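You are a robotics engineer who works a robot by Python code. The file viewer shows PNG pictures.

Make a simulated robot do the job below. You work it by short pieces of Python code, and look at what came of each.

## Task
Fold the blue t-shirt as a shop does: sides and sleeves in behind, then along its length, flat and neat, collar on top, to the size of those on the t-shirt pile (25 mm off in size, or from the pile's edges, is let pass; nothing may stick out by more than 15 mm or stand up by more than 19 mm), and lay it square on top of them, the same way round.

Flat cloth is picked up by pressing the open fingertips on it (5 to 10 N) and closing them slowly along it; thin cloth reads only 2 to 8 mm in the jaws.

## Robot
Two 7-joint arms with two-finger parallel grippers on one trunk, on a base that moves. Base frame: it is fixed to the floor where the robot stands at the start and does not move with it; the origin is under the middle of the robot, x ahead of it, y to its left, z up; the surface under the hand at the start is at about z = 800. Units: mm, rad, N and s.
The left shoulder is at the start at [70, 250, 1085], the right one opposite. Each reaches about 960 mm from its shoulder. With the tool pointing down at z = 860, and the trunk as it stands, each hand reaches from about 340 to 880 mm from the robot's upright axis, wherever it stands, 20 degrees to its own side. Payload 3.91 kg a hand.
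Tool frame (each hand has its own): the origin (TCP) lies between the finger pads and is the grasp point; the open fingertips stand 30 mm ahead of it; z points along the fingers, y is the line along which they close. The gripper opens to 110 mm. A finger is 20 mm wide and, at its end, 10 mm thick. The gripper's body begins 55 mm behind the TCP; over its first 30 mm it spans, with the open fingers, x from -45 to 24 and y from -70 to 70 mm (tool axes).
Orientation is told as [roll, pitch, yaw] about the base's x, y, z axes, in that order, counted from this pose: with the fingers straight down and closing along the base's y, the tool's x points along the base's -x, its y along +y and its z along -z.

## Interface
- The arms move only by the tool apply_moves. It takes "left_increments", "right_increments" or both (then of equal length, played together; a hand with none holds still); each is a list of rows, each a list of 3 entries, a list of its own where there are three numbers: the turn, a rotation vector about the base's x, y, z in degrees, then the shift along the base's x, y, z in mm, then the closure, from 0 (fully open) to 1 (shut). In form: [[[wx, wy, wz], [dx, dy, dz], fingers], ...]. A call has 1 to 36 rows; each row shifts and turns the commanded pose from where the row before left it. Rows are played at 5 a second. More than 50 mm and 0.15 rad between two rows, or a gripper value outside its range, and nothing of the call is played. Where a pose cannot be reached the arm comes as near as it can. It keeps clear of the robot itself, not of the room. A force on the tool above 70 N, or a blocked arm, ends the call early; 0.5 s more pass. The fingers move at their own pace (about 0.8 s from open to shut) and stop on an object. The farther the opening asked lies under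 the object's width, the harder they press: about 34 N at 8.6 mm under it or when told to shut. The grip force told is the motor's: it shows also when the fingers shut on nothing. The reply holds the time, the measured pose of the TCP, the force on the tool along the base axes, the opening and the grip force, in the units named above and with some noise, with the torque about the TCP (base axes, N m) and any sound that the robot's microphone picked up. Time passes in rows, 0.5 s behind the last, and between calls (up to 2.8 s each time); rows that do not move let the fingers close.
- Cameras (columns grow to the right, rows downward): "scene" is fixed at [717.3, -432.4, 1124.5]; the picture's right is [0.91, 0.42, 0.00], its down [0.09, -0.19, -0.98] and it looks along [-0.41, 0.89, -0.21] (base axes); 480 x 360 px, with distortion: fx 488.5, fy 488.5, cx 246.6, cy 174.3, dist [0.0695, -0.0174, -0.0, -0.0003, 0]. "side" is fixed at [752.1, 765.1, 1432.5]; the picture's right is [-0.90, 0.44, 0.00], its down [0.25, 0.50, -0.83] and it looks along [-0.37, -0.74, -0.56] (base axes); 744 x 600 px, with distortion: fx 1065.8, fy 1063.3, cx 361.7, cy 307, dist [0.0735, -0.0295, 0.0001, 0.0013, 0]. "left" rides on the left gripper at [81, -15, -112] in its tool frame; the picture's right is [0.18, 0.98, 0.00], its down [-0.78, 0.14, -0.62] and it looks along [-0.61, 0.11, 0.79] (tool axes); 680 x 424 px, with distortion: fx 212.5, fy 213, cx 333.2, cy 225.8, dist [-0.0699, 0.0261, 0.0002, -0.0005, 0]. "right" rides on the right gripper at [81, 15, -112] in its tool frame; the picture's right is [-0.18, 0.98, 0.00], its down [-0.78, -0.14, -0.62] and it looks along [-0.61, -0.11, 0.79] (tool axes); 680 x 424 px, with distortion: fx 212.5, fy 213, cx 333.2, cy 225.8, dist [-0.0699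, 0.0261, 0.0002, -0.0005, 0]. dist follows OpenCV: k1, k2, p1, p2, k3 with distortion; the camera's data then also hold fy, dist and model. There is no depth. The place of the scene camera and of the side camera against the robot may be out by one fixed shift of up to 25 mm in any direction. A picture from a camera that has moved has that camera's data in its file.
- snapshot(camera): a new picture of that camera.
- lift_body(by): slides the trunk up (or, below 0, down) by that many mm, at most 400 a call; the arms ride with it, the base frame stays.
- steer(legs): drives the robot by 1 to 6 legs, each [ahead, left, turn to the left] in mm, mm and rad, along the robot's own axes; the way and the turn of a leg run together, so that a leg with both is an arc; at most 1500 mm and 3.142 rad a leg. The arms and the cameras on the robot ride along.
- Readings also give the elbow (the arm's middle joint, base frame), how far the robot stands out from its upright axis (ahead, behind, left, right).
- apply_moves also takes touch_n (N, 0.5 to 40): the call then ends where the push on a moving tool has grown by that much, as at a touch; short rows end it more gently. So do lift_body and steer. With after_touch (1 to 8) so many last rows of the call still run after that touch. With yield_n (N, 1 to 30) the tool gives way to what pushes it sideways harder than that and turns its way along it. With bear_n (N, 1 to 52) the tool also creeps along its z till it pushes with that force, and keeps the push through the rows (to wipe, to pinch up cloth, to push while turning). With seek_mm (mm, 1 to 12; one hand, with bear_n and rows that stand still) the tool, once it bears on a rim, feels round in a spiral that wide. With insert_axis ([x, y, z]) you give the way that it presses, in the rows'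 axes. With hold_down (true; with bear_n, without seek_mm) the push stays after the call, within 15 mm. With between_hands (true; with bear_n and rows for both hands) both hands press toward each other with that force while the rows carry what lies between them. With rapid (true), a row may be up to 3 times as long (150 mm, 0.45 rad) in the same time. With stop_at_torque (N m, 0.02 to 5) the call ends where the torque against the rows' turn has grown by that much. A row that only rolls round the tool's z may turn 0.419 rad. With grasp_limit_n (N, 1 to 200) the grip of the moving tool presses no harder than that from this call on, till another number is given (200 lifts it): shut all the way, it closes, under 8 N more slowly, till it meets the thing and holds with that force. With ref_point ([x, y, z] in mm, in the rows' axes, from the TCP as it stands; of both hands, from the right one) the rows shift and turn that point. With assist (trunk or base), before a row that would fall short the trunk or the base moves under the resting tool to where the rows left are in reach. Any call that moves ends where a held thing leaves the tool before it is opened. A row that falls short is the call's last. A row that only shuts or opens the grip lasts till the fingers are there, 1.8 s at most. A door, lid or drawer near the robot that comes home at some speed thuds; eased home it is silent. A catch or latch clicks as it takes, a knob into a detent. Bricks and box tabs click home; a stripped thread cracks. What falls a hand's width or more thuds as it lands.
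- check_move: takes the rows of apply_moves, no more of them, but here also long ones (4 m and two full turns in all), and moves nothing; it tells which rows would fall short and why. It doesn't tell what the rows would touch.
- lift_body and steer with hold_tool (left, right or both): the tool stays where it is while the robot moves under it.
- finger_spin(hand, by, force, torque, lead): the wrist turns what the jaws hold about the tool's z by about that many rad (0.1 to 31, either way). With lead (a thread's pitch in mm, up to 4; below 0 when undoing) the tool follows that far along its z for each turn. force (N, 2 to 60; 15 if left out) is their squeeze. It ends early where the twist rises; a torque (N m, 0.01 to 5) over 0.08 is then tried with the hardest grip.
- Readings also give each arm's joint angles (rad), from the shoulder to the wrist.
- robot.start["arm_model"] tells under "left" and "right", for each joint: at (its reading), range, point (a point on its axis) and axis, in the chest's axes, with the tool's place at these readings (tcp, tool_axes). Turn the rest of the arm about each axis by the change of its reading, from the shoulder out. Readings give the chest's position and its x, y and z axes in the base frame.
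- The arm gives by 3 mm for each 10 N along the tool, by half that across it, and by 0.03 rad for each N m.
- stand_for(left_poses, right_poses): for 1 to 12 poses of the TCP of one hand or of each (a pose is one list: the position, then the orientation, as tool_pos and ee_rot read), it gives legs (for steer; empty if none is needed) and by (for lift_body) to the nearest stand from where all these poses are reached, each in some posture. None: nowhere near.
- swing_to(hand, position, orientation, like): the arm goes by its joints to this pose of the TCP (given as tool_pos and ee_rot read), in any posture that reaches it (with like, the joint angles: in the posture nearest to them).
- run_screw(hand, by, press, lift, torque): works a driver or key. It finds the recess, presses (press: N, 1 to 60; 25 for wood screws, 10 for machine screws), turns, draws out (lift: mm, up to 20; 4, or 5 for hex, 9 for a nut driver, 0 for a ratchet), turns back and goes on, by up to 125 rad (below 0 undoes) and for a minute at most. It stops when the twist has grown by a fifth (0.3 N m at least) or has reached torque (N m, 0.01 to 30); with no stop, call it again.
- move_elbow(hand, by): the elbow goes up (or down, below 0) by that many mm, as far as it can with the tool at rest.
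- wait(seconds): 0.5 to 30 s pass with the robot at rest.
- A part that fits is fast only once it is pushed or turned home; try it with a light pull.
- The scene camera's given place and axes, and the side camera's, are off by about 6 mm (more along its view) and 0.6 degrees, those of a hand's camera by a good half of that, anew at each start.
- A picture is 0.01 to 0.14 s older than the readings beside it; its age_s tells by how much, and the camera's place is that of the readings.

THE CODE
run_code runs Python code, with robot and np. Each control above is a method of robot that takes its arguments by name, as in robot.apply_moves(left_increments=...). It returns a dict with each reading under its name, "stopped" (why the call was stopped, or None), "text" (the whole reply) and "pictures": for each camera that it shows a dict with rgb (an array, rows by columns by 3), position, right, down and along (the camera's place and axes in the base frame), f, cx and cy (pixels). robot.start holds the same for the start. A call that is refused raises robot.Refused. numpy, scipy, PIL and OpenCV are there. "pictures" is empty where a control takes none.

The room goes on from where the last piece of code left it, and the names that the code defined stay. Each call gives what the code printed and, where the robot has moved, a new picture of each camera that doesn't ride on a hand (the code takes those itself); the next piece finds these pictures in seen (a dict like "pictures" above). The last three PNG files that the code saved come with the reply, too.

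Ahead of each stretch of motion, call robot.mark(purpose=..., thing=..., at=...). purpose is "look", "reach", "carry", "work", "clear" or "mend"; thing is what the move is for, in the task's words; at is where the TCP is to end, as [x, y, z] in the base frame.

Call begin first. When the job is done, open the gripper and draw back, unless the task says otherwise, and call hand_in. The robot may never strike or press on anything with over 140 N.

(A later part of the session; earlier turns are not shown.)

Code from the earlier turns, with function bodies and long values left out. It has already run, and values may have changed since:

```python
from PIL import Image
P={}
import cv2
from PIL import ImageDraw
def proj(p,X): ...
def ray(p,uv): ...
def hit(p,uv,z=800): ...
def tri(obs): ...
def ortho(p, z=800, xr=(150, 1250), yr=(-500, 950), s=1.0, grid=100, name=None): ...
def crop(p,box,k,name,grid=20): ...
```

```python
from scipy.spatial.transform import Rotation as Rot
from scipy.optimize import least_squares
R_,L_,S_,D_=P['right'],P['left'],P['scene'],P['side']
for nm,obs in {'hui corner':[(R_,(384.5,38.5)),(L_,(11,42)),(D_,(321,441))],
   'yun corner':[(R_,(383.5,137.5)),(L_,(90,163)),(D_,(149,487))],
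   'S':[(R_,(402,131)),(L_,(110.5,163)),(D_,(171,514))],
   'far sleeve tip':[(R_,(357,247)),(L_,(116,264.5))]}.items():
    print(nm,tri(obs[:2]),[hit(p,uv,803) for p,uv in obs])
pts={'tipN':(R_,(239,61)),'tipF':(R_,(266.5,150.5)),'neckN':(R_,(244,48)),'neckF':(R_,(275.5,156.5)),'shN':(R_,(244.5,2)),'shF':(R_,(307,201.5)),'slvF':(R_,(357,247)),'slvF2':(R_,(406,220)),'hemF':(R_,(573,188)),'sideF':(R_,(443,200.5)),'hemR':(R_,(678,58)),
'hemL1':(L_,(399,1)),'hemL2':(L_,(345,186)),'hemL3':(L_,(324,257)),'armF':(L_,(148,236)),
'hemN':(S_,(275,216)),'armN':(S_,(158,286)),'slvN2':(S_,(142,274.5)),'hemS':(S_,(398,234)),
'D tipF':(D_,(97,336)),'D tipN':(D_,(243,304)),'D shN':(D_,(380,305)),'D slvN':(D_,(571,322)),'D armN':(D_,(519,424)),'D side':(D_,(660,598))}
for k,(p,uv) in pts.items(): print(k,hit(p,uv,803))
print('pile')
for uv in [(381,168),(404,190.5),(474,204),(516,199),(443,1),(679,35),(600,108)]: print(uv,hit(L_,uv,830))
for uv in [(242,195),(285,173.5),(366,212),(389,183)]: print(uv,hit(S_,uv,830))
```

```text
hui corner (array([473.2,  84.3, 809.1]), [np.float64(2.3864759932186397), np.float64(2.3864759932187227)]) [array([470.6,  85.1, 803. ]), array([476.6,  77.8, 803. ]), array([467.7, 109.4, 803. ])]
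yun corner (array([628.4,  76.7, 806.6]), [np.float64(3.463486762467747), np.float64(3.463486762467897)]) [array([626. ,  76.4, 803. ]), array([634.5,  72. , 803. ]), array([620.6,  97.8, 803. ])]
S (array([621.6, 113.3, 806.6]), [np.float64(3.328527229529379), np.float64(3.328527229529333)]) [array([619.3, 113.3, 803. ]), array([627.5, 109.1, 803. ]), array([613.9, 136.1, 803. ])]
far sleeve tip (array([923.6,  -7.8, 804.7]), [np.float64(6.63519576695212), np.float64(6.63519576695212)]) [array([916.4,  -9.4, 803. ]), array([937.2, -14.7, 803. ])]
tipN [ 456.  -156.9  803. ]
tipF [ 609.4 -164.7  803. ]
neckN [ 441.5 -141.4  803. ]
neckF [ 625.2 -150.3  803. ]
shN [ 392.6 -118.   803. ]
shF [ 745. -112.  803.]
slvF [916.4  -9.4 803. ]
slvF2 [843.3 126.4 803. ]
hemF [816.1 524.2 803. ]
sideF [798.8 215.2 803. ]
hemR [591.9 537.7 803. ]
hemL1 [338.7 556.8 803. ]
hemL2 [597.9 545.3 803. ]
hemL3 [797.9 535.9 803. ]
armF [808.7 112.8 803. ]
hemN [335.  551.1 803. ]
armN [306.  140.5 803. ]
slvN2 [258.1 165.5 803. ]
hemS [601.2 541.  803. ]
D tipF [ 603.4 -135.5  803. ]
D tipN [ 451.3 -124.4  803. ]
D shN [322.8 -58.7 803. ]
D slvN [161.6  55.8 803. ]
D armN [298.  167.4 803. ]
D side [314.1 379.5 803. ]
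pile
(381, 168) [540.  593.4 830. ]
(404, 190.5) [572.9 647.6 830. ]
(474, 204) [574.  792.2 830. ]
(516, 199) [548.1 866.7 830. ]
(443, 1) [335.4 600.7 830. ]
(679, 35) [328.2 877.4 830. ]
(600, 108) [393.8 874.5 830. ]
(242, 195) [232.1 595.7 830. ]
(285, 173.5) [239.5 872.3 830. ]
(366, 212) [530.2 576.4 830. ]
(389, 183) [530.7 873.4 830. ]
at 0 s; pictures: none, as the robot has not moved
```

```python
for X in [(540,593.4,830),(572.9,647.6,830),(469,742,830),(548,867,830),(335,601,830),(235,604,826),(245,881,826),(601,551,803),(601,553,884),(338.7,556.8,803)]:
    print(X,proj(S_,X))
# average a few scene shots for a cleaner view
acc=np.mean([robot.snapshot(camera='scene')['pictures']['scene']['rgb'].astype(float) for i in range(6)],0)
Sa=dict(S_); Sa['rgb']=np.clip(255*(acc/255)**0.7,0,255).astype(np.uint8)
crop(Sa,(230,160,420,240),8,'a.png',grid=10)
AM=robot.start['arm_model']
def fk(side,q,chest=(3.9,1.8,1085.1),cax=np.array([[1.0, 0.0, -0.0035], [0.0, 1.0, -0.0017], [0.0035, 0.0017, 1.0]])):
    m=AM[side]; Rm=np.eye(3); t=np.zeros(3); pts=[]
    for i in range(7):
        a=np.array(m['axis'][i]); a=a/np.linalg.norm(a); p=np.array(m['point'][i])
        pts.append(Rm@p+t)
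        Ri=Rot.from_rotvec(a*(q[i]-m['at'][i])).as_matrix()
        t=t+Rm@(p-Ri@p); Rm=Rm@Ri
    C=np.array(cax).T; c=np.array(chest)
    return C@(Rm@np.array(m['tcp'])+t)+c, C@Rm@np.array(m['tool_axes']).T, [C@p+c for p in pts]
R0=np.diag([-1.,1,-1])
def Rtool(rpy): return Rot.from_euler('xyz',rpy).as_matrix()@R0
def ik(side,pos,Rt,q0,**kw):
    rg=np.array(AM[side]['range'])
    def f(q):
        p,Rm,_=fk(side,q,**kw)
        return np.r_[p-pos,300*Rot.from_matrix(Rm@Rt.T).as_rotvec(),1.0*(q-q0)]
    s=least_squares(f,np.clip(q0,rg[:,0]+.01,rg[:,1]-.01),bounds=(rg[:,0],rg[:,1]))
    return s.x,np.linalg.norm(s.fun[:6])
np.set_printoptions(precision=2)
qL=np.array(robot.start['left_joint angles']);qR=np.array(robot.start['right_joint angles'])
print(fk('left',qL)[0],fk('right',qR)[0])
qRf=qR.copy(); qRf[4]+=np.pi; qRf[5]*=-1; qRf[6]+=np.pi
print(fk('right',qRf)[:2])
for nm,sd,q0,pos,yaw in [('R near -93','right',qR,(397,-90,835),-93.5),('R far -93','right',qR,(672,-105,835),-93.5),('R 3rd','right',qR+[0,0,0,0,0,0,3],(440,200,835),-183.5),
   ('Rf near 86','right',qRf,(397,-90,835),86.5),('Rf far','right',qRf,(672,-105,835),86.5),('Rf 3rd','right',qRf,(440,200,835),-3.5),
   ('L near','left',qL,(436,520,835),-93.5),('L far','left',qL,(712,500,835),-93.5),('L 3rd 0','left',qL,(670,185,835),-3.5),('L 3rd 180','left',qL-[0,0,0,0,0,0,3],(670,185,835),-183.5)]:
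    q,e=ik(sd,np.array(pos,float),Rtool([0,0,np.radians(yaw)]),q0); print(nm,q,round(e,2),fk(sd,q)[2][3])
```

```text
(540, 593.4, 830) [372.3 210.5]
(572.9, 647.6, 830) [392.3 206. ]
(469, 742, 830) [354.4 191.6]
(548, 867, 830) [395.5 184.1]
(335, 601, 830) [283.  199.1]
(235, 604, 826) [244.6 195.9]
(245, 881, 826) [287.8 174.4]
(601, 551, 803) [398.6 232.5]
(601, 553, 884) [401.3 193.2]
(338.7, 556.8, 803) [277.5 215.5]
[ 491.44  503.71 1059.37] [ 568.52  -16.72 1133.46]
(array([ 568.5 ,  -16.66, 1133.49]), array([[-1., -0.,  0.],
       [-0.,  1., -0.],
       [-0., -0., -1.]]))
R near -93 [ 1.62  0.58 -1.81  2.25 -1.67  1.38  0.17] 0.01 [ 415.2  -452.75 1098.21]
R far -93 [ 1.72  0.37 -1.97  1.37 -1.36  1.26 -0.57] 0.01 [ 446.44 -378.36 1132.93]
R 3rd [ 1.7  -0.19 -1.86  1.52 -1.42  1.27  1.73] 0.01 [ 456.25 -154.5  1131.66]
Rf near 86 [ 1.71  0.56 -1.91  2.25  1.5  -1.29  0.17] 0.01 [ 417.08 -445.13 1128.98]
Rf far [ 1.63  0.4  -1.83  1.37  1.68 -1.35 -0.56] 0.01 [ 445.68 -387.71 1103.84]
Rf 3rd [ 1.7  -0.19 -1.85  1.52  1.72 -1.28  1.73] 0.0 [ 456.68 -155.15 1129.36]
L near [ 2.25  1.56 -2.42  1.97  1.51 -1.41 -1.21] 0.01 [  94.16  649.72 1085.55]
L far [ 1.71  0.82 -2.05  1.02  1.86 -1.31 -1.49] 0.02 [ 354.19  530.47 1116.68]
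L 3rd 0 [ 1.79  0.51 -2.08  1.44  1.83 -1.21  0.77] 0.0 [ 421.95  429.14 1152.23]
L 3rd 180 [ 1.78  0.51 -2.07  1.44  1.82 -1.21 -2.37] 0.0 [ 421.86  429.92 1150.59]
at 0 s; pictures: a.png
```

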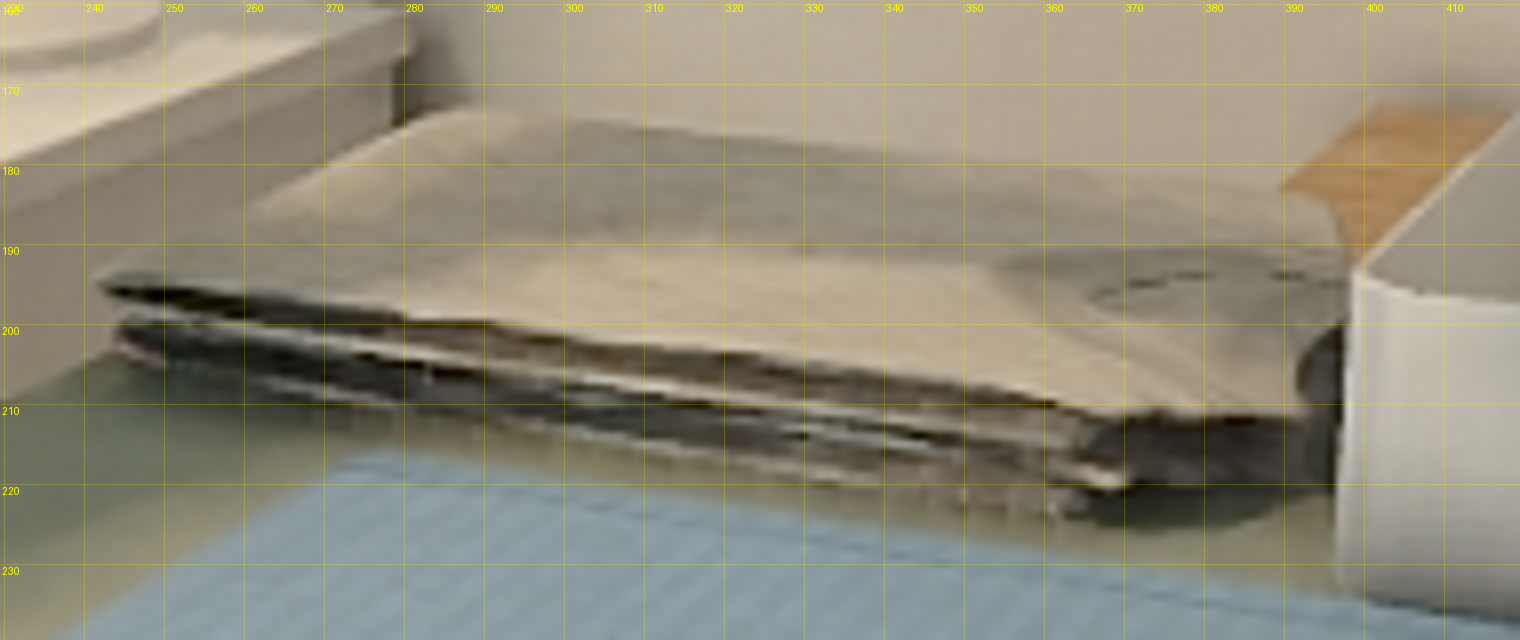

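```python
from scipy.spatial.transform import Slerp
ST={'r':robot.start}
def pose(side):
    r=ST['r']; return np.array(r[side+'_tool_pos'],float),Rot.from_euler('xyz',r[side+'_ee_rot'])
def show(r,keys=('tool_pos','ee_rot','contact_force','finger_gap','grasp_force')):
    print('stopped',r['stopped'],'t',r['clock'])
    for s in('left','right'): print(s,*[f"{k}={r[s+'_'+k]}" for k in keys])
def ori(yaw,tilt=0,axis=(0,1,0)):
    a=np.array(axis,float); return Rot.from_rotvec(np.radians(tilt)*a/np.linalg.norm(a))*Rot.from_euler('z',yaw,degrees=True)
def rows_from(side,poses,start=None):
    p,Q=start or pose(side); out=[]
    for p1,Q1,g in poses:
        w=(Q1*Q.inv()).as_rotvec(); d=np.array(p1)-p
        out.append([np.degrees(w).round(3).tolist(),d.round(2).tolist(),float(np.clip(g,0,1))]); p,Q=np.array(p1,float),Q1
    return out
def ease(n,a=0.25):
    t=(np.arange(n)+.5)/n; v=np.minimum(1,np.minimum(t,1-t)/a); return np.cumsum(v)/v.sum()
def bez(ctrl,t):
    c=[np.array(x,float) for x in ctrl]
    while len(c)>1: c=[(1-t)*a+t*b for a,b in zip(c[:-1],c[1:])]
    return c[0]
def seg(ctrl,Q0,Q1,g0,g1,n,a=0.25):
    rv=(Q1*Q0.inv()).as_rotvec()
    return [(bez(ctrl,t),Rot.from_rotvec(rv*t)*Q0,g0+(g1-g0)*t) for t in ease(n,a)]
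def go(L=None,R=None,check=False,**kw):
    a={}
    if L is not None: a['left_increments']=rows_from('left',L)
    if R is not None: a['right_increments']=rows_from('right',R)
    if check: print(robot.check_move(**a)['text']); return
    r=robot.apply_moves(**a,**kw); ST['r']=r; show(r); return r
def snap(*cams):
    for c in cams:
        r=robot.snapshot(camera=c); P[c]=r['pictures'][c]
def both(name='hands.png',k=1.5):
    snap('left','right')
    im=Image.fromarray(np.vstack([P['left']['rgb'][:330],P['right']['rgb'][:330]])); im.resize((int(im.width*k*1.3),int(im.height*k*1.3)),Image.BICUBIC).save(name)
P0=dict(left=L_,right=R_,scene=S_,side=D_)
O=np.array([533,-161,0.]); th=np.radians(3.5); et=np.array([np.sin(th),np.cos(th),0]); es=np.array([np.cos(th),-np.sin(th),0]); ez=np.array([0,0,1.])
def W(s,t,z): return O+s*es+t*et+z*ez
G=lambda mm:1-mm/110
Qs=ori(-93.5)
pl,Ql=pose('left');pr,Qr=pose('right')
tl,tr=W(-141,677,875),W(-141,62,875)
Lp=seg([pl,tl+[0,0,90],tl],Ql,Qs,0,G(52),15); Rp=seg([pr,tr+[0,0,110],tr],Qr,Qs,0,G(52),15)
go(Lp,Rp,check=True)
robot.mark(purpose='reach',thing='blue t-shirt, near side fold line',at=W(-141,677,833).tolist())
r=go(Lp,Rp)
both()
ortho(P['left'],z=803,xr=(250,650),yr=(380,700),s=2.5,grid=50,name='a.png')
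ortho(P['right'],z=803,xr=(200,650),yr=(-220,100),s=2.5,grid=50,name='b.png')
```

```text
every row is in reach
stopped None t 4.0
left tool_pos=[432.3, 523.1, 875.8] ee_rot=[0.004, 0.002, -1.628] contact_force=[-0.4, 0.1, 0.3] finger_gap=52.1 grasp_force=0.0
right tool_pos=[395.2, -92.4, 876.3] ee_rot=[-0.002, -0.004, -1.628] contact_force=[0.0, 0.1, 0.3] finger_gap=52.1 grasp_force=0.0
at 4 s; pictures: scene, side, hands.png, a.png, b.png
```

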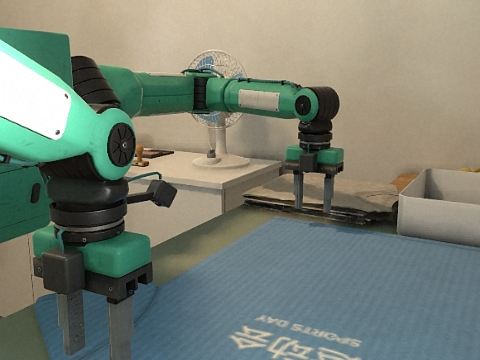

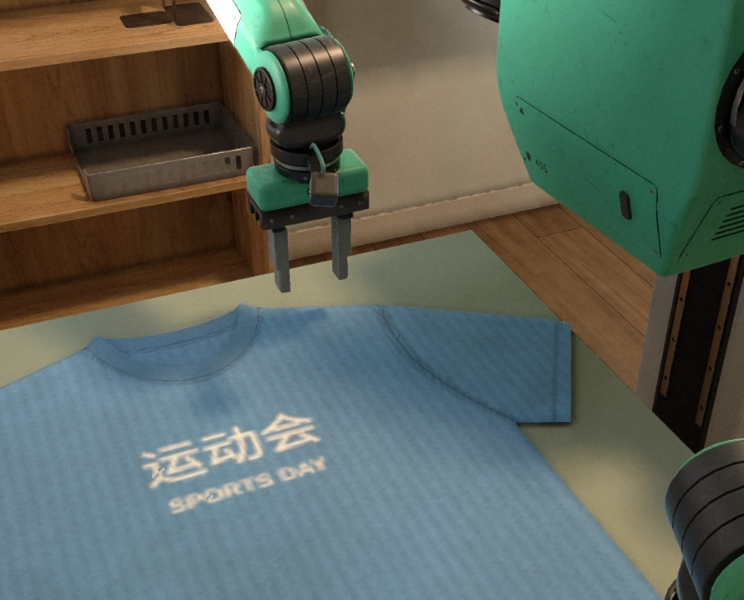

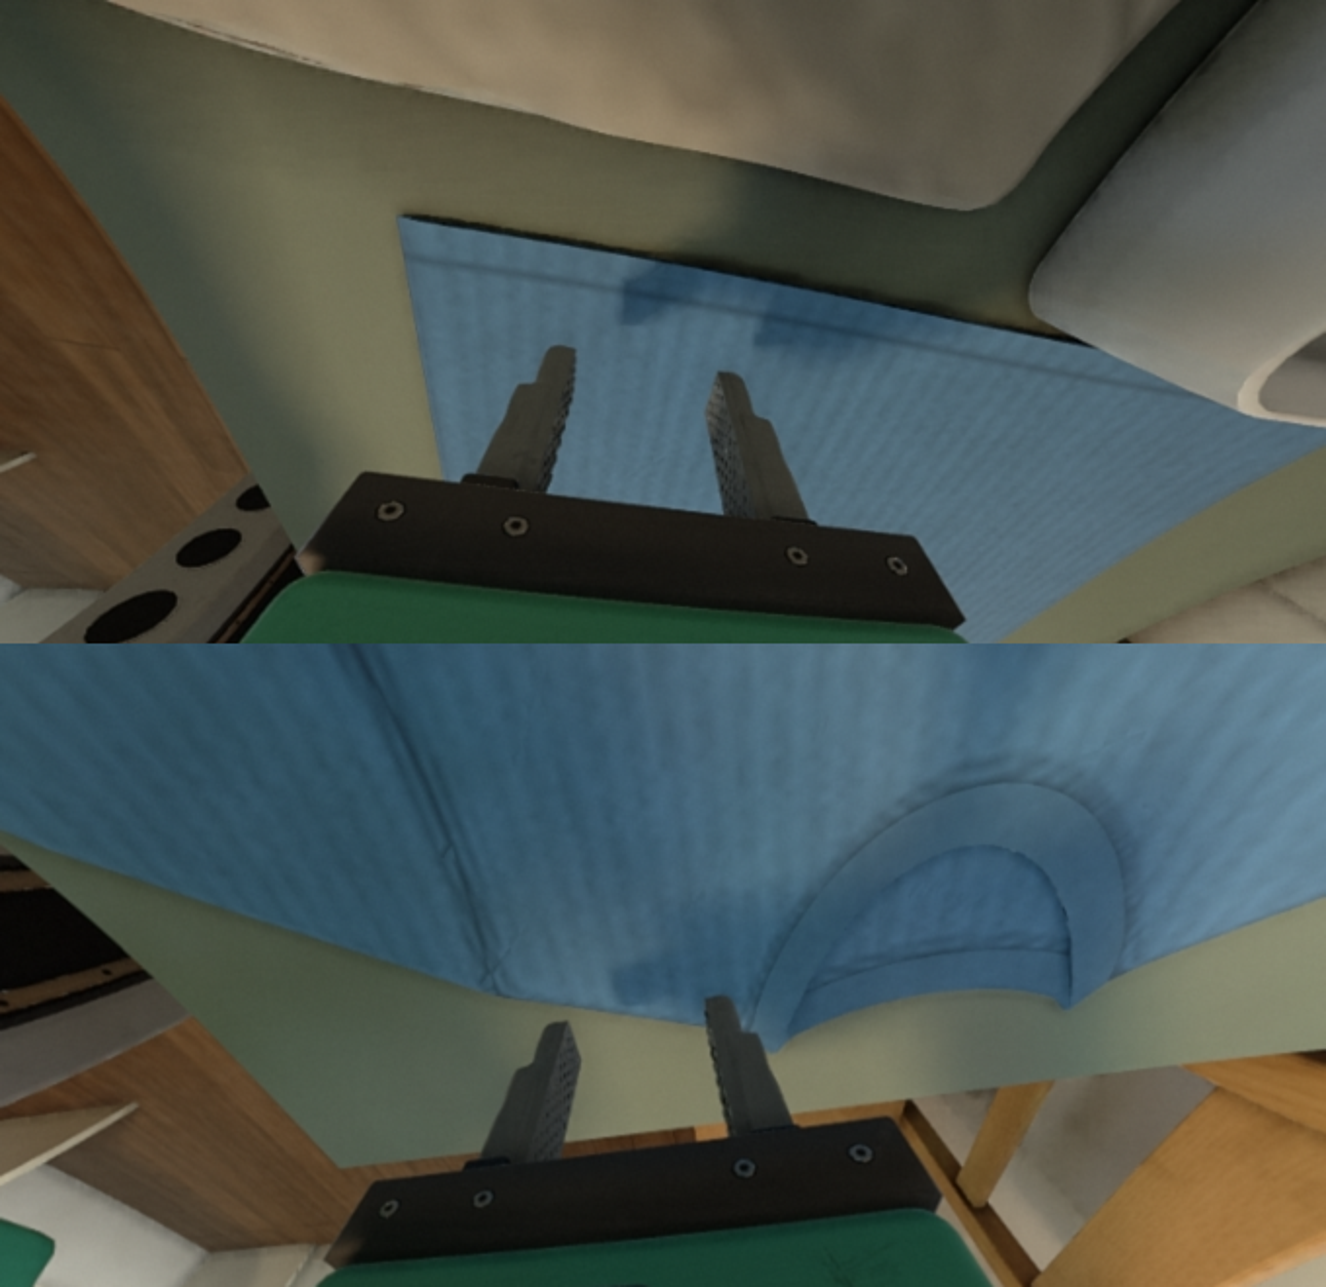

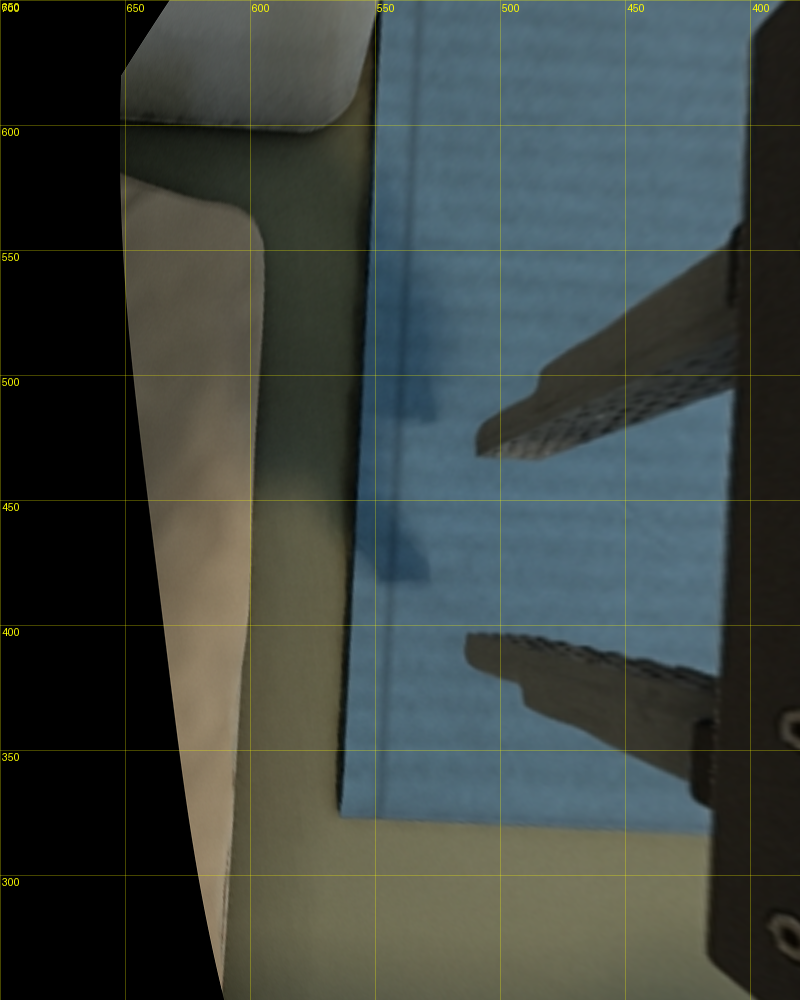

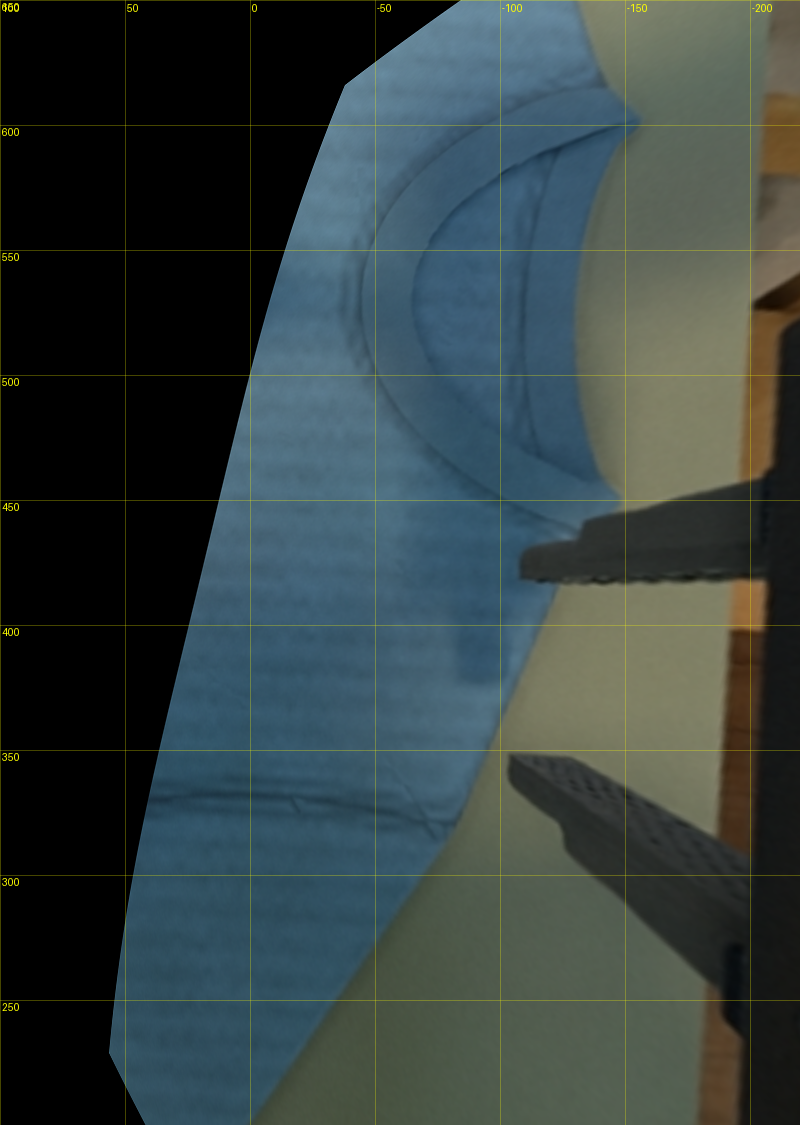

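```python
O=np.array([527,-154,0.]); th=np.radians(3.45); et=np.array([np.sin(th),np.cos(th),0]); es=np.array([np.cos(th),-np.sin(th),0])
pl,Ql=pose('left');pr,Qr=pose('right')
tl,tr=np.array([427.5,534,842]),np.array([390.5,-86,842])
robot.mark(purpose='reach',thing='blue t-shirt, near side fold line',at=[427.5,534,832])
r=go(seg([pl,tl+[0,0,12],tl],Ql,Qs,G(52),G(52),3),seg([pr,tr+[0,0,12],tr],Qr,Qs,G(52),G(52),3))
Z=lambda g,n:[[[0,0,0],[0,0,0],g]]*n
r=robot.apply_moves(left_increments=Z(G(52),5),right_increments=Z(G(52),5),bear_n=7); ST['r']=r; print(r['text'])
both()
```

```text
stopped None t 5.8
left tool_pos=[427.6, 533.3, 843.2] ee_rot=[-0.005, -0.004, -1.637] contact_force=[0.0, 0.0, 0.0] finger_gap=52.1 grasp_force=0.0
right tool_pos=[389.9, -86.1, 841.8] ee_rot=[0.005, 0.0, -1.637] contact_force=[0.1, -0.1, 0.2] finger_gap=52.1 grasp_force=0.1
clock: 7.2
left_tool_pos: [427.4, 533.1, 834.3]
left_ee_rot: [-0.001, -0.004, -1.637]
left_contact_force: [-1.2, -0.2, 7.7]
left_mean force: [-0.45, 0.02, 2.8]
left_ft_torque: [-0.01, -0.2, 0.02]
left_finger_gap: 52.1
left_grasp_force: 0.0
left_joint angles: [2.131, 1.607, -2.279, 1.976, 1.496, -1.442, -1.257]
left_elbow: [77.9, 650.0, 1075.2]
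right_tool_pos: [389.4, -85.9, 833.2]
right_ee_rot: [0.007, 0.0, -1.637]
right_contact_force: [0.8, -1.9, 9.4]
right_mean force: [0.17, -0.41, 2.1]
right_ft_torque: [-0.05, 0.03, 0.0]
right_finger_gap: 52.1
right_grasp_force: 0.1
right_joint angles: [1.906, 0.464, -2.108, 2.274, -1.59, 1.091, 0.232]
right_elbow: [419.1, -414.1, 1196.0]
left joints allow a turn about the tool's z of: [1.745, -4.189]
right joints allow a turn about the tool's z of: [2.793, -3.142]
trunk travel left (down, up): [-520.0, 420.0]
robot x, y, heading: [-1.5, 1.4, 0.001]
stands out: [490.0, 290.0, 720.0, 490.0]
chest position: [2.3, 0.8, 1085.0]
chest axes: [[1.0, 0.0, -0.0019], [0.0, 1.0, -0.0007], [0.0019, 0.0007, 1.0]]
at 7 s; pictures: scene, side, hands.png
```

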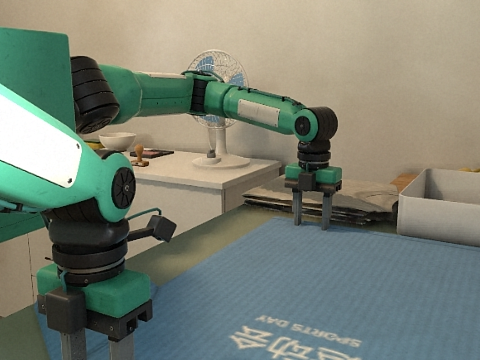

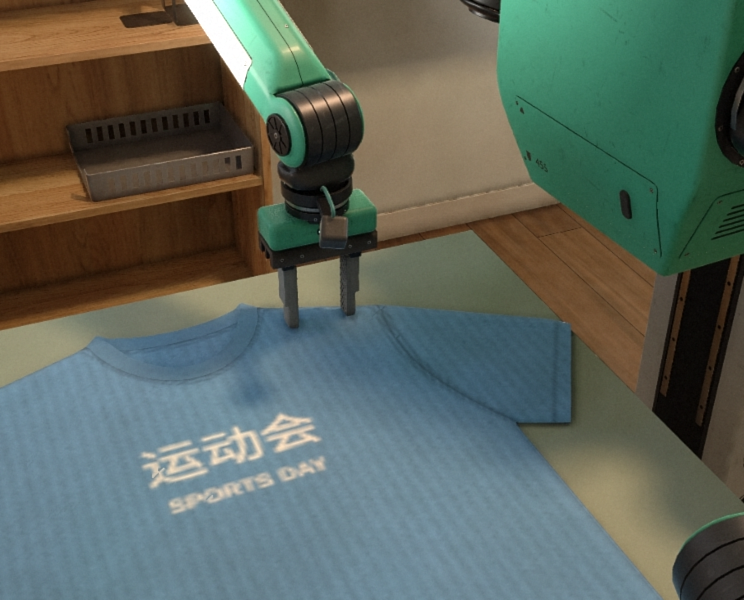

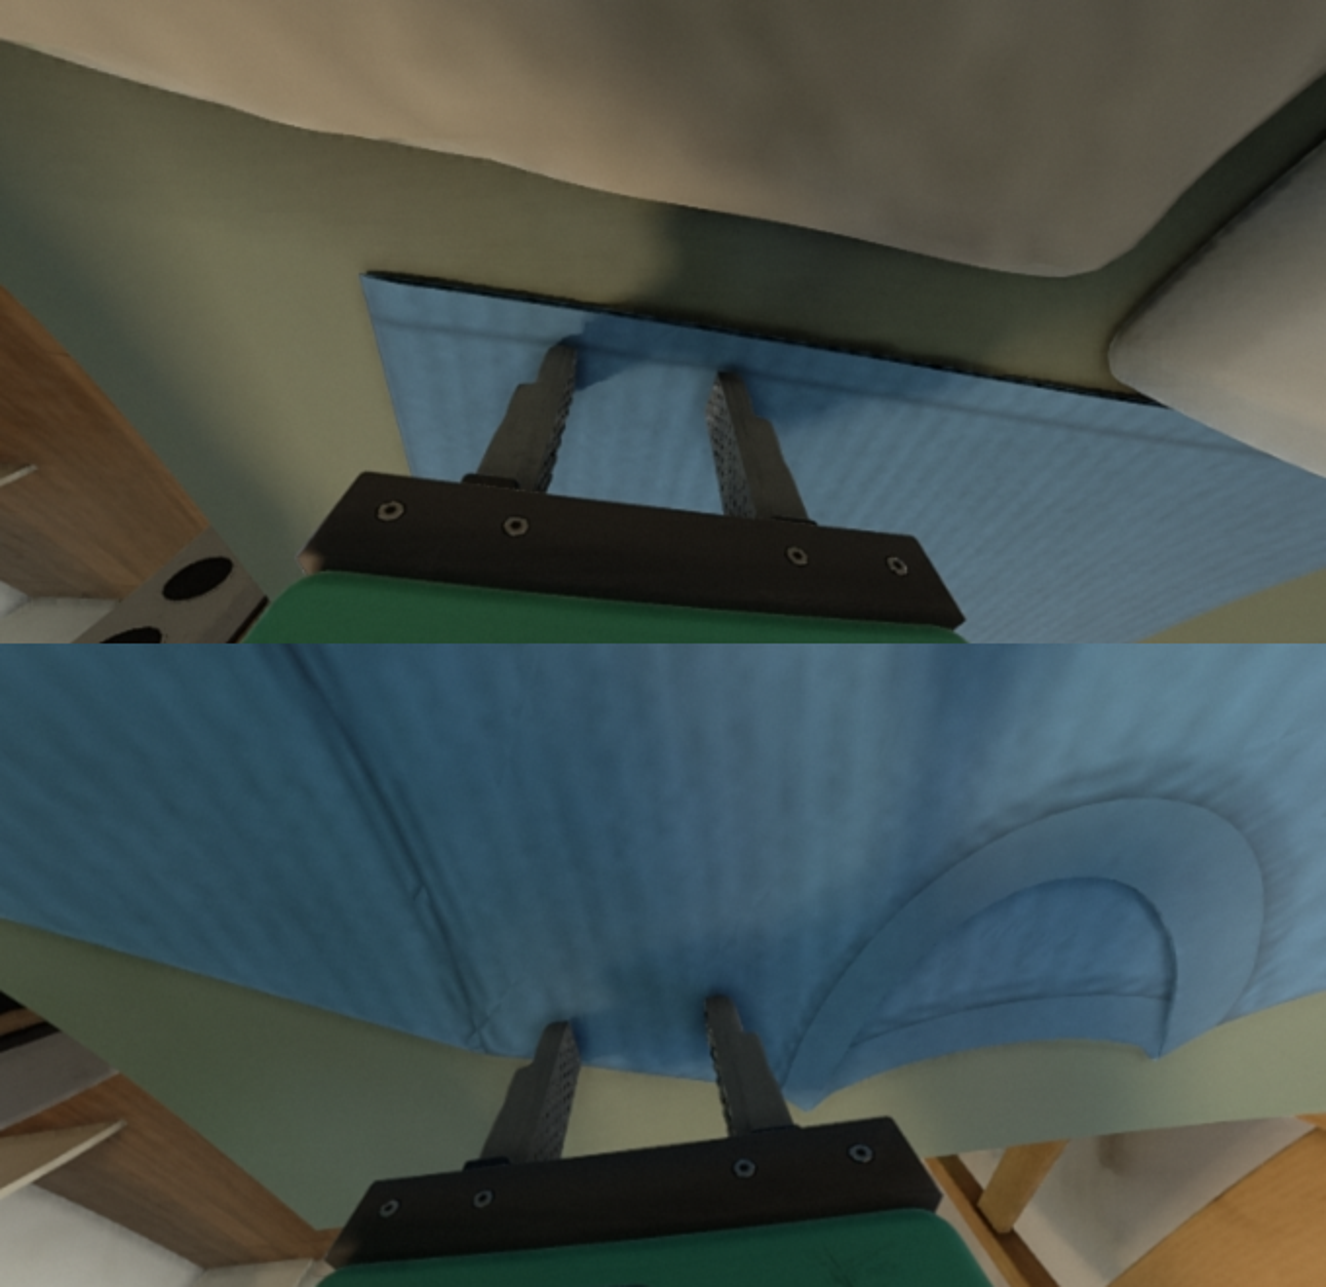

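```python
robot.mark(purpose='work',thing='blue t-shirt, pinch the near fold line',at=[427.5,534,834])
Lr=[[[0,-0.6,0],[0,0,0],G(52)]]+Z(G(52),2)
r=robot.apply_moves(left_increments=Lr,right_increments=Z(G(52),3),bear_n=7.5); ST['r']=r; show(r,('tool_pos','ee_rot','contact_force','ft_torque'))
if abs(r['left_ft_torque'][1])<0.17:
    cl=[[[0,0,0],[0,0,0],G(g)] for g in np.linspace(52,0,13)[1:]]+Z(1,2)
    r=robot.apply_moves(left_increments=cl,right_increments=cl,bear_n=7.5); ST['r']=r; show(r,('tool_pos','contact_force','ft_torque','finger_gap','grasp_force'))
    both()
```

```text
stopped None t 8.0
left tool_pos=[427.1, 533.0, 834.3] ee_rot=[0.009, 0.002, -1.637] contact_force=[-0.6, -0.5, 5.7] ft_torque=[-0.07, -0.03, 0.02]
right tool_pos=[389.5, -85.9, 833.2] ee_rot=[0.007, 0.0, -1.637] contact_force=[0.3, -1.7, 8.7] ft_torque=[-0.07, 0.0, -0.01]
stopped None t 18.0
left tool_pos=[427.9, 533.0, 834.4] contact_force=[-0.8, -0.6, 7.6] ft_torque=[-0.04, 0.0, -0.01] finger_gap=4.9 grasp_force=5.5
right tool_pos=[390.1, -85.5, 833.5] contact_force=[2.2, -0.6, 7.0] ft_torque=[0.02, -0.07, 0.0] finger_gap=5.3 grasp_force=4.6
at 18 s; pictures: scene, side, hands.png
```

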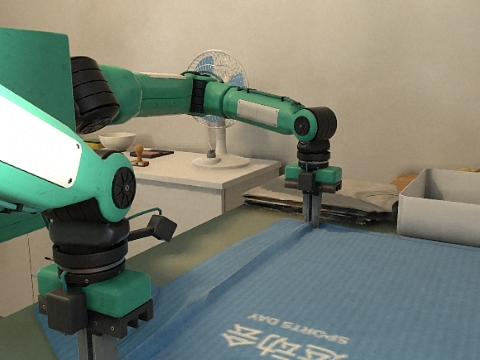

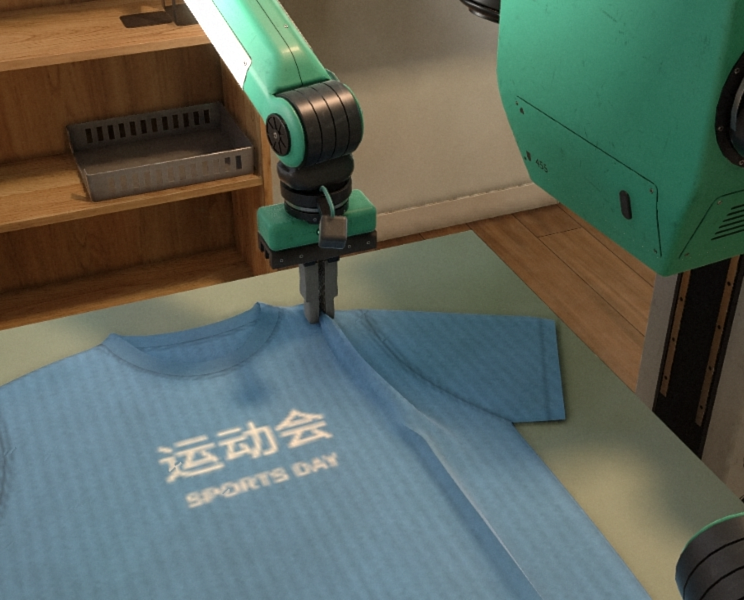

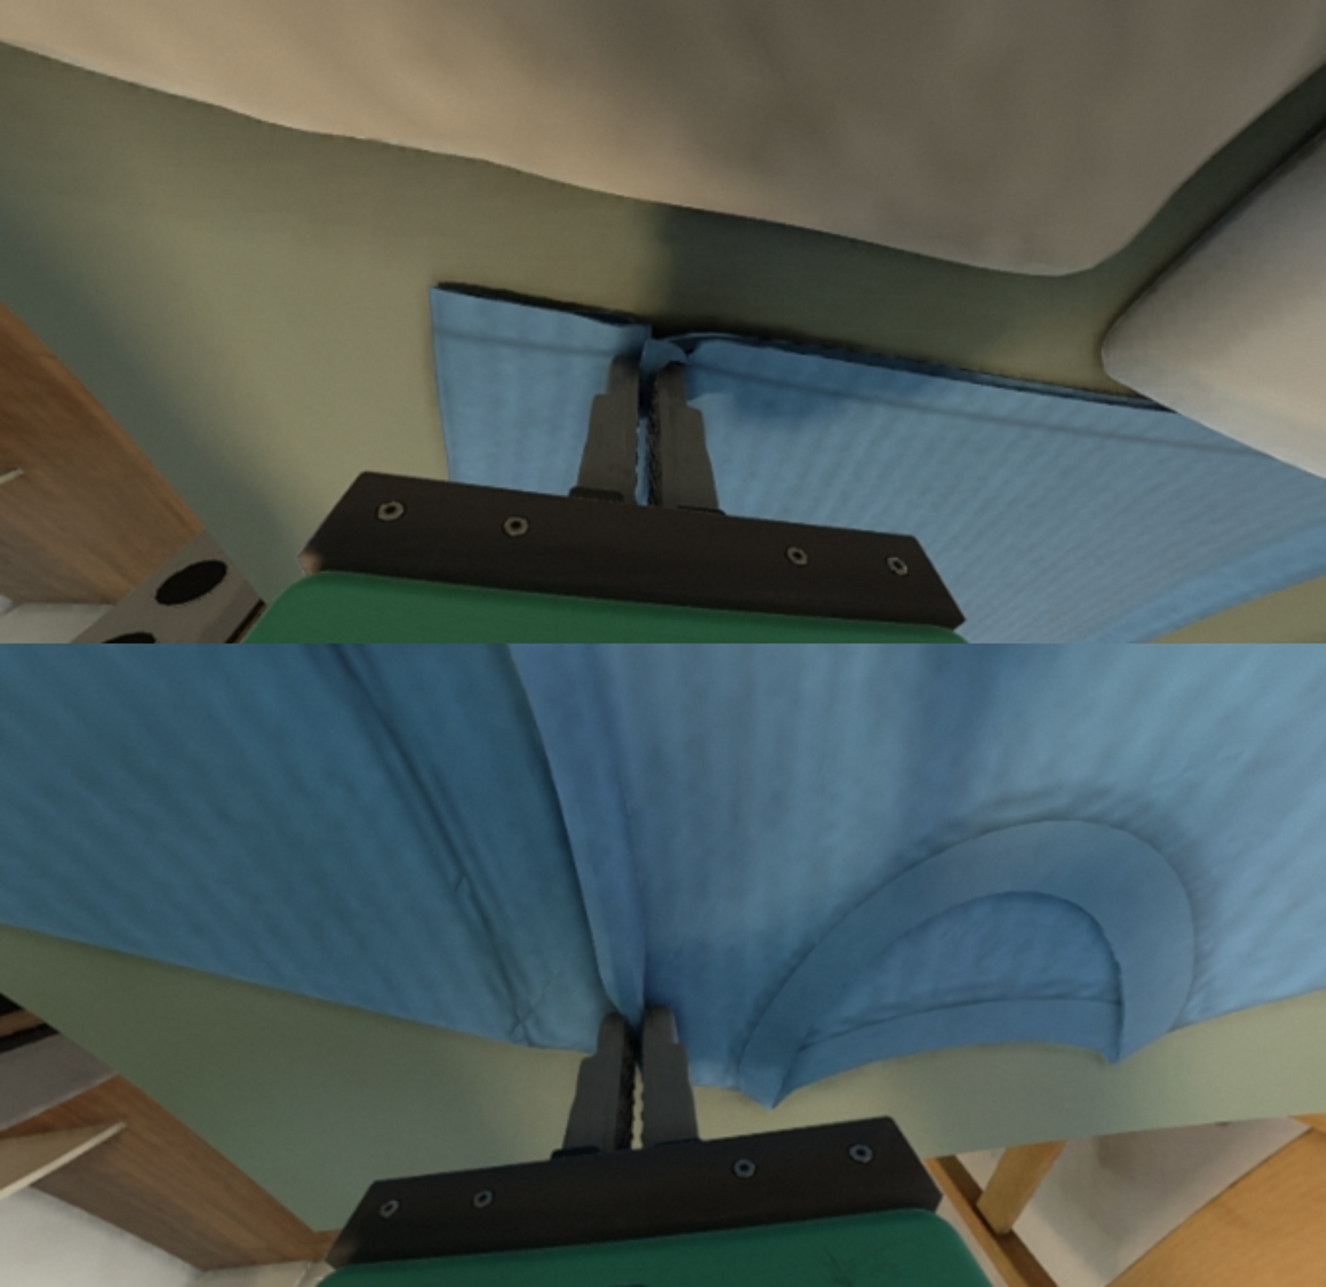

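```python
A_l,_=pose('left');A_r,_=pose('right'); A_l[2]=834.4;A_r[2]=833.5
def off(side,ds,dz,dt=0): return (A_l if side=='left' else A_r)+ds*es+dz*ez+(dt if side=='left' else -dt)*et
robot.mark(purpose='work',thing='blue t-shirt, fold near side and sleeve under',at=off('left',180,245,2).tolist())
pl,Ql=pose('left');pr,Qr=pose('right')
hold=lambda p,Q,n,g=1:[(p,Q,g)]*n
r=go(hold(pl,Ql,2)+seg([pl,off('left',15,45,1),off('left',60,100,2)],Ql,Qs,1,1,7),hold(pr,Qr,2)+seg([pr,off('right',15,45,1),off('right',60,100,2)],Qr,Qs,1,1,7))
both()
```

```text
stopped None t 20.3
left tool_pos=[487.7, 532.0, 932.1] ee_rot=[0.0, -0.004, -1.63] contact_force=[0.0, -1.0, -0.7] finger_gap=3.0 grasp_force=34.3
right tool_pos=[449.7, -91.9, 930.5] ee_rot=[-0.007, -0.002, -1.632] contact_force=[0.2, 0.8, -0.4] finger_gap=3.0 grasp_force=34.0
at 21 s; pictures: scene, side, hands.png
```

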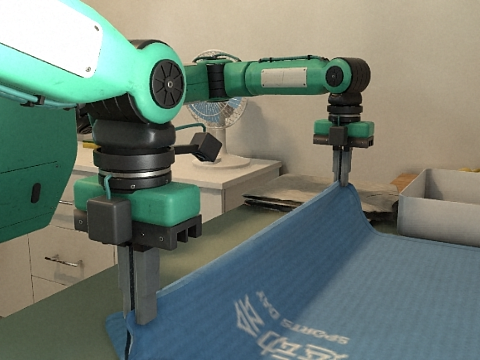

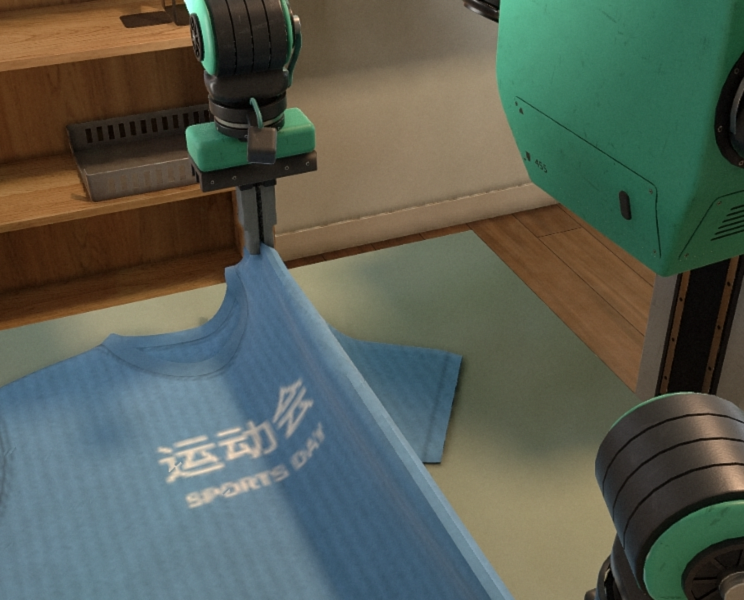

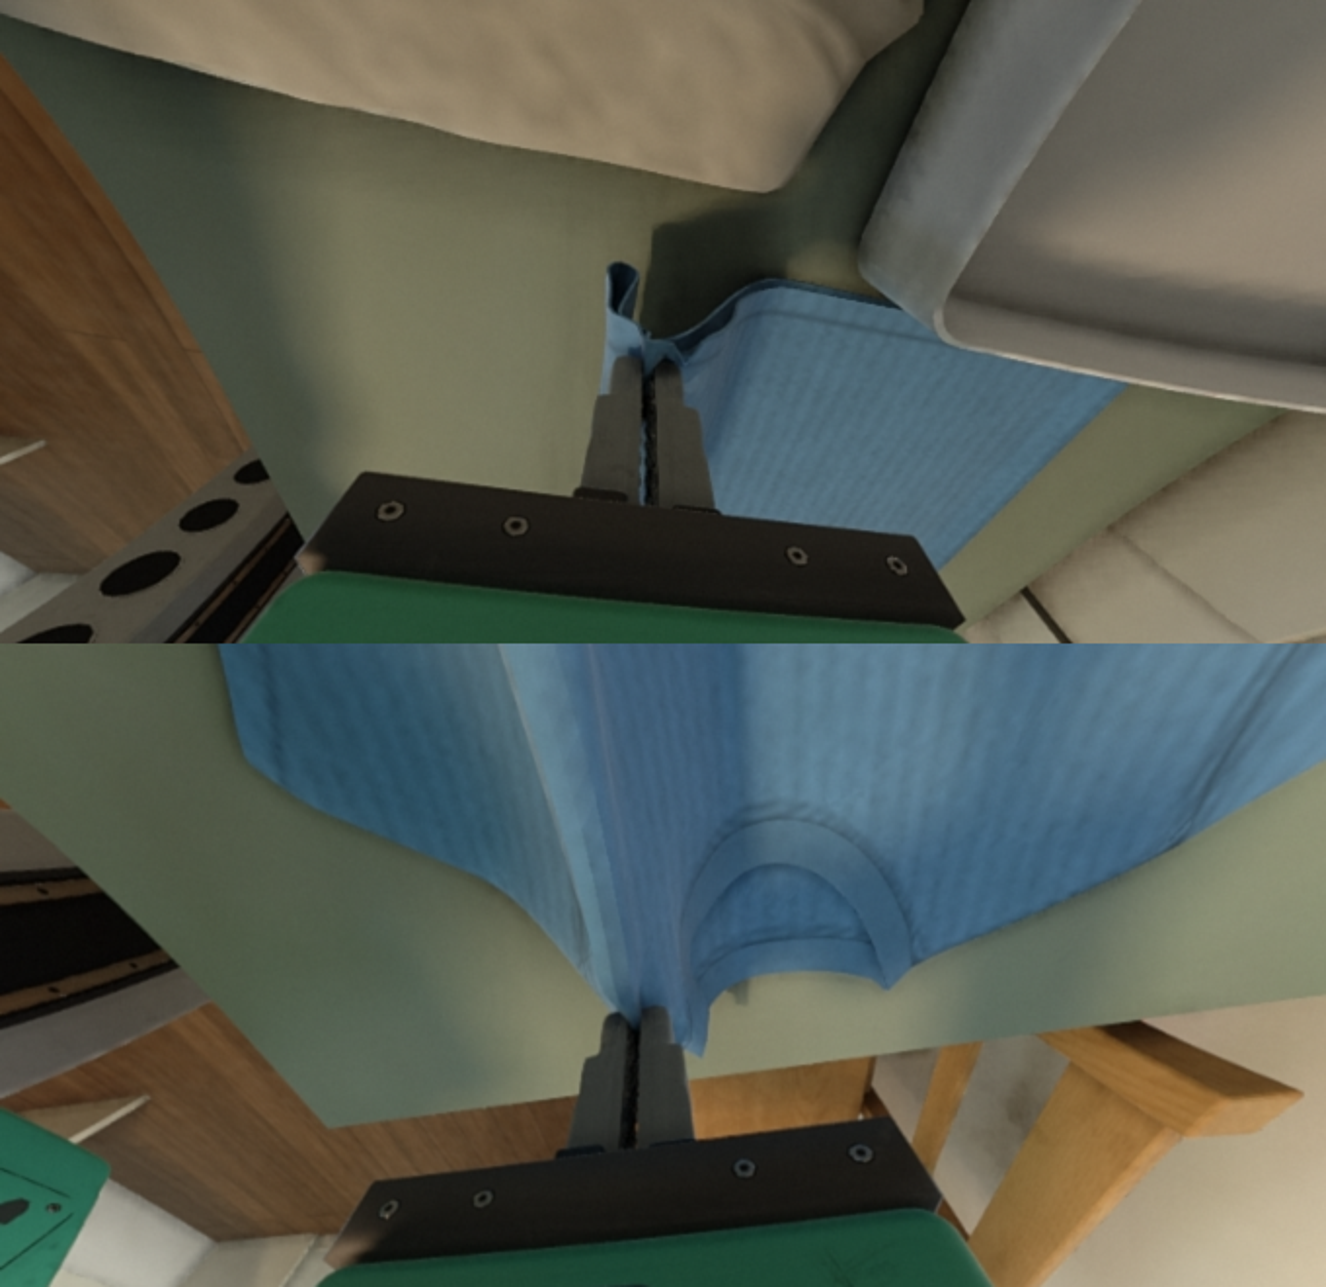

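```python
pl,Ql=pose('left');pr,Qr=pose('right')
r=go(seg([pl,off('left',170,245,2.5)],Ql,Qs,1,1,8),seg([pr,off('right',170,245,4)],Qr,Qs,1,1,8))
both()
```

```text
stopped None t 23.1
left tool_pos=[597.2, 524.9, 1078.7] ee_rot=[0.0, 0.004, -1.63] contact_force=[-0.2, -0.8, -0.6] finger_gap=3.0 grasp_force=33.8
right tool_pos=[559.7, -98.5, 1078.3] ee_rot=[-0.001, -0.002, -1.632] contact_force=[0.1, 1.0, -0.6] finger_gap=3.0 grasp_force=33.9
at 24 s; pictures: scene, side, hands.png
```

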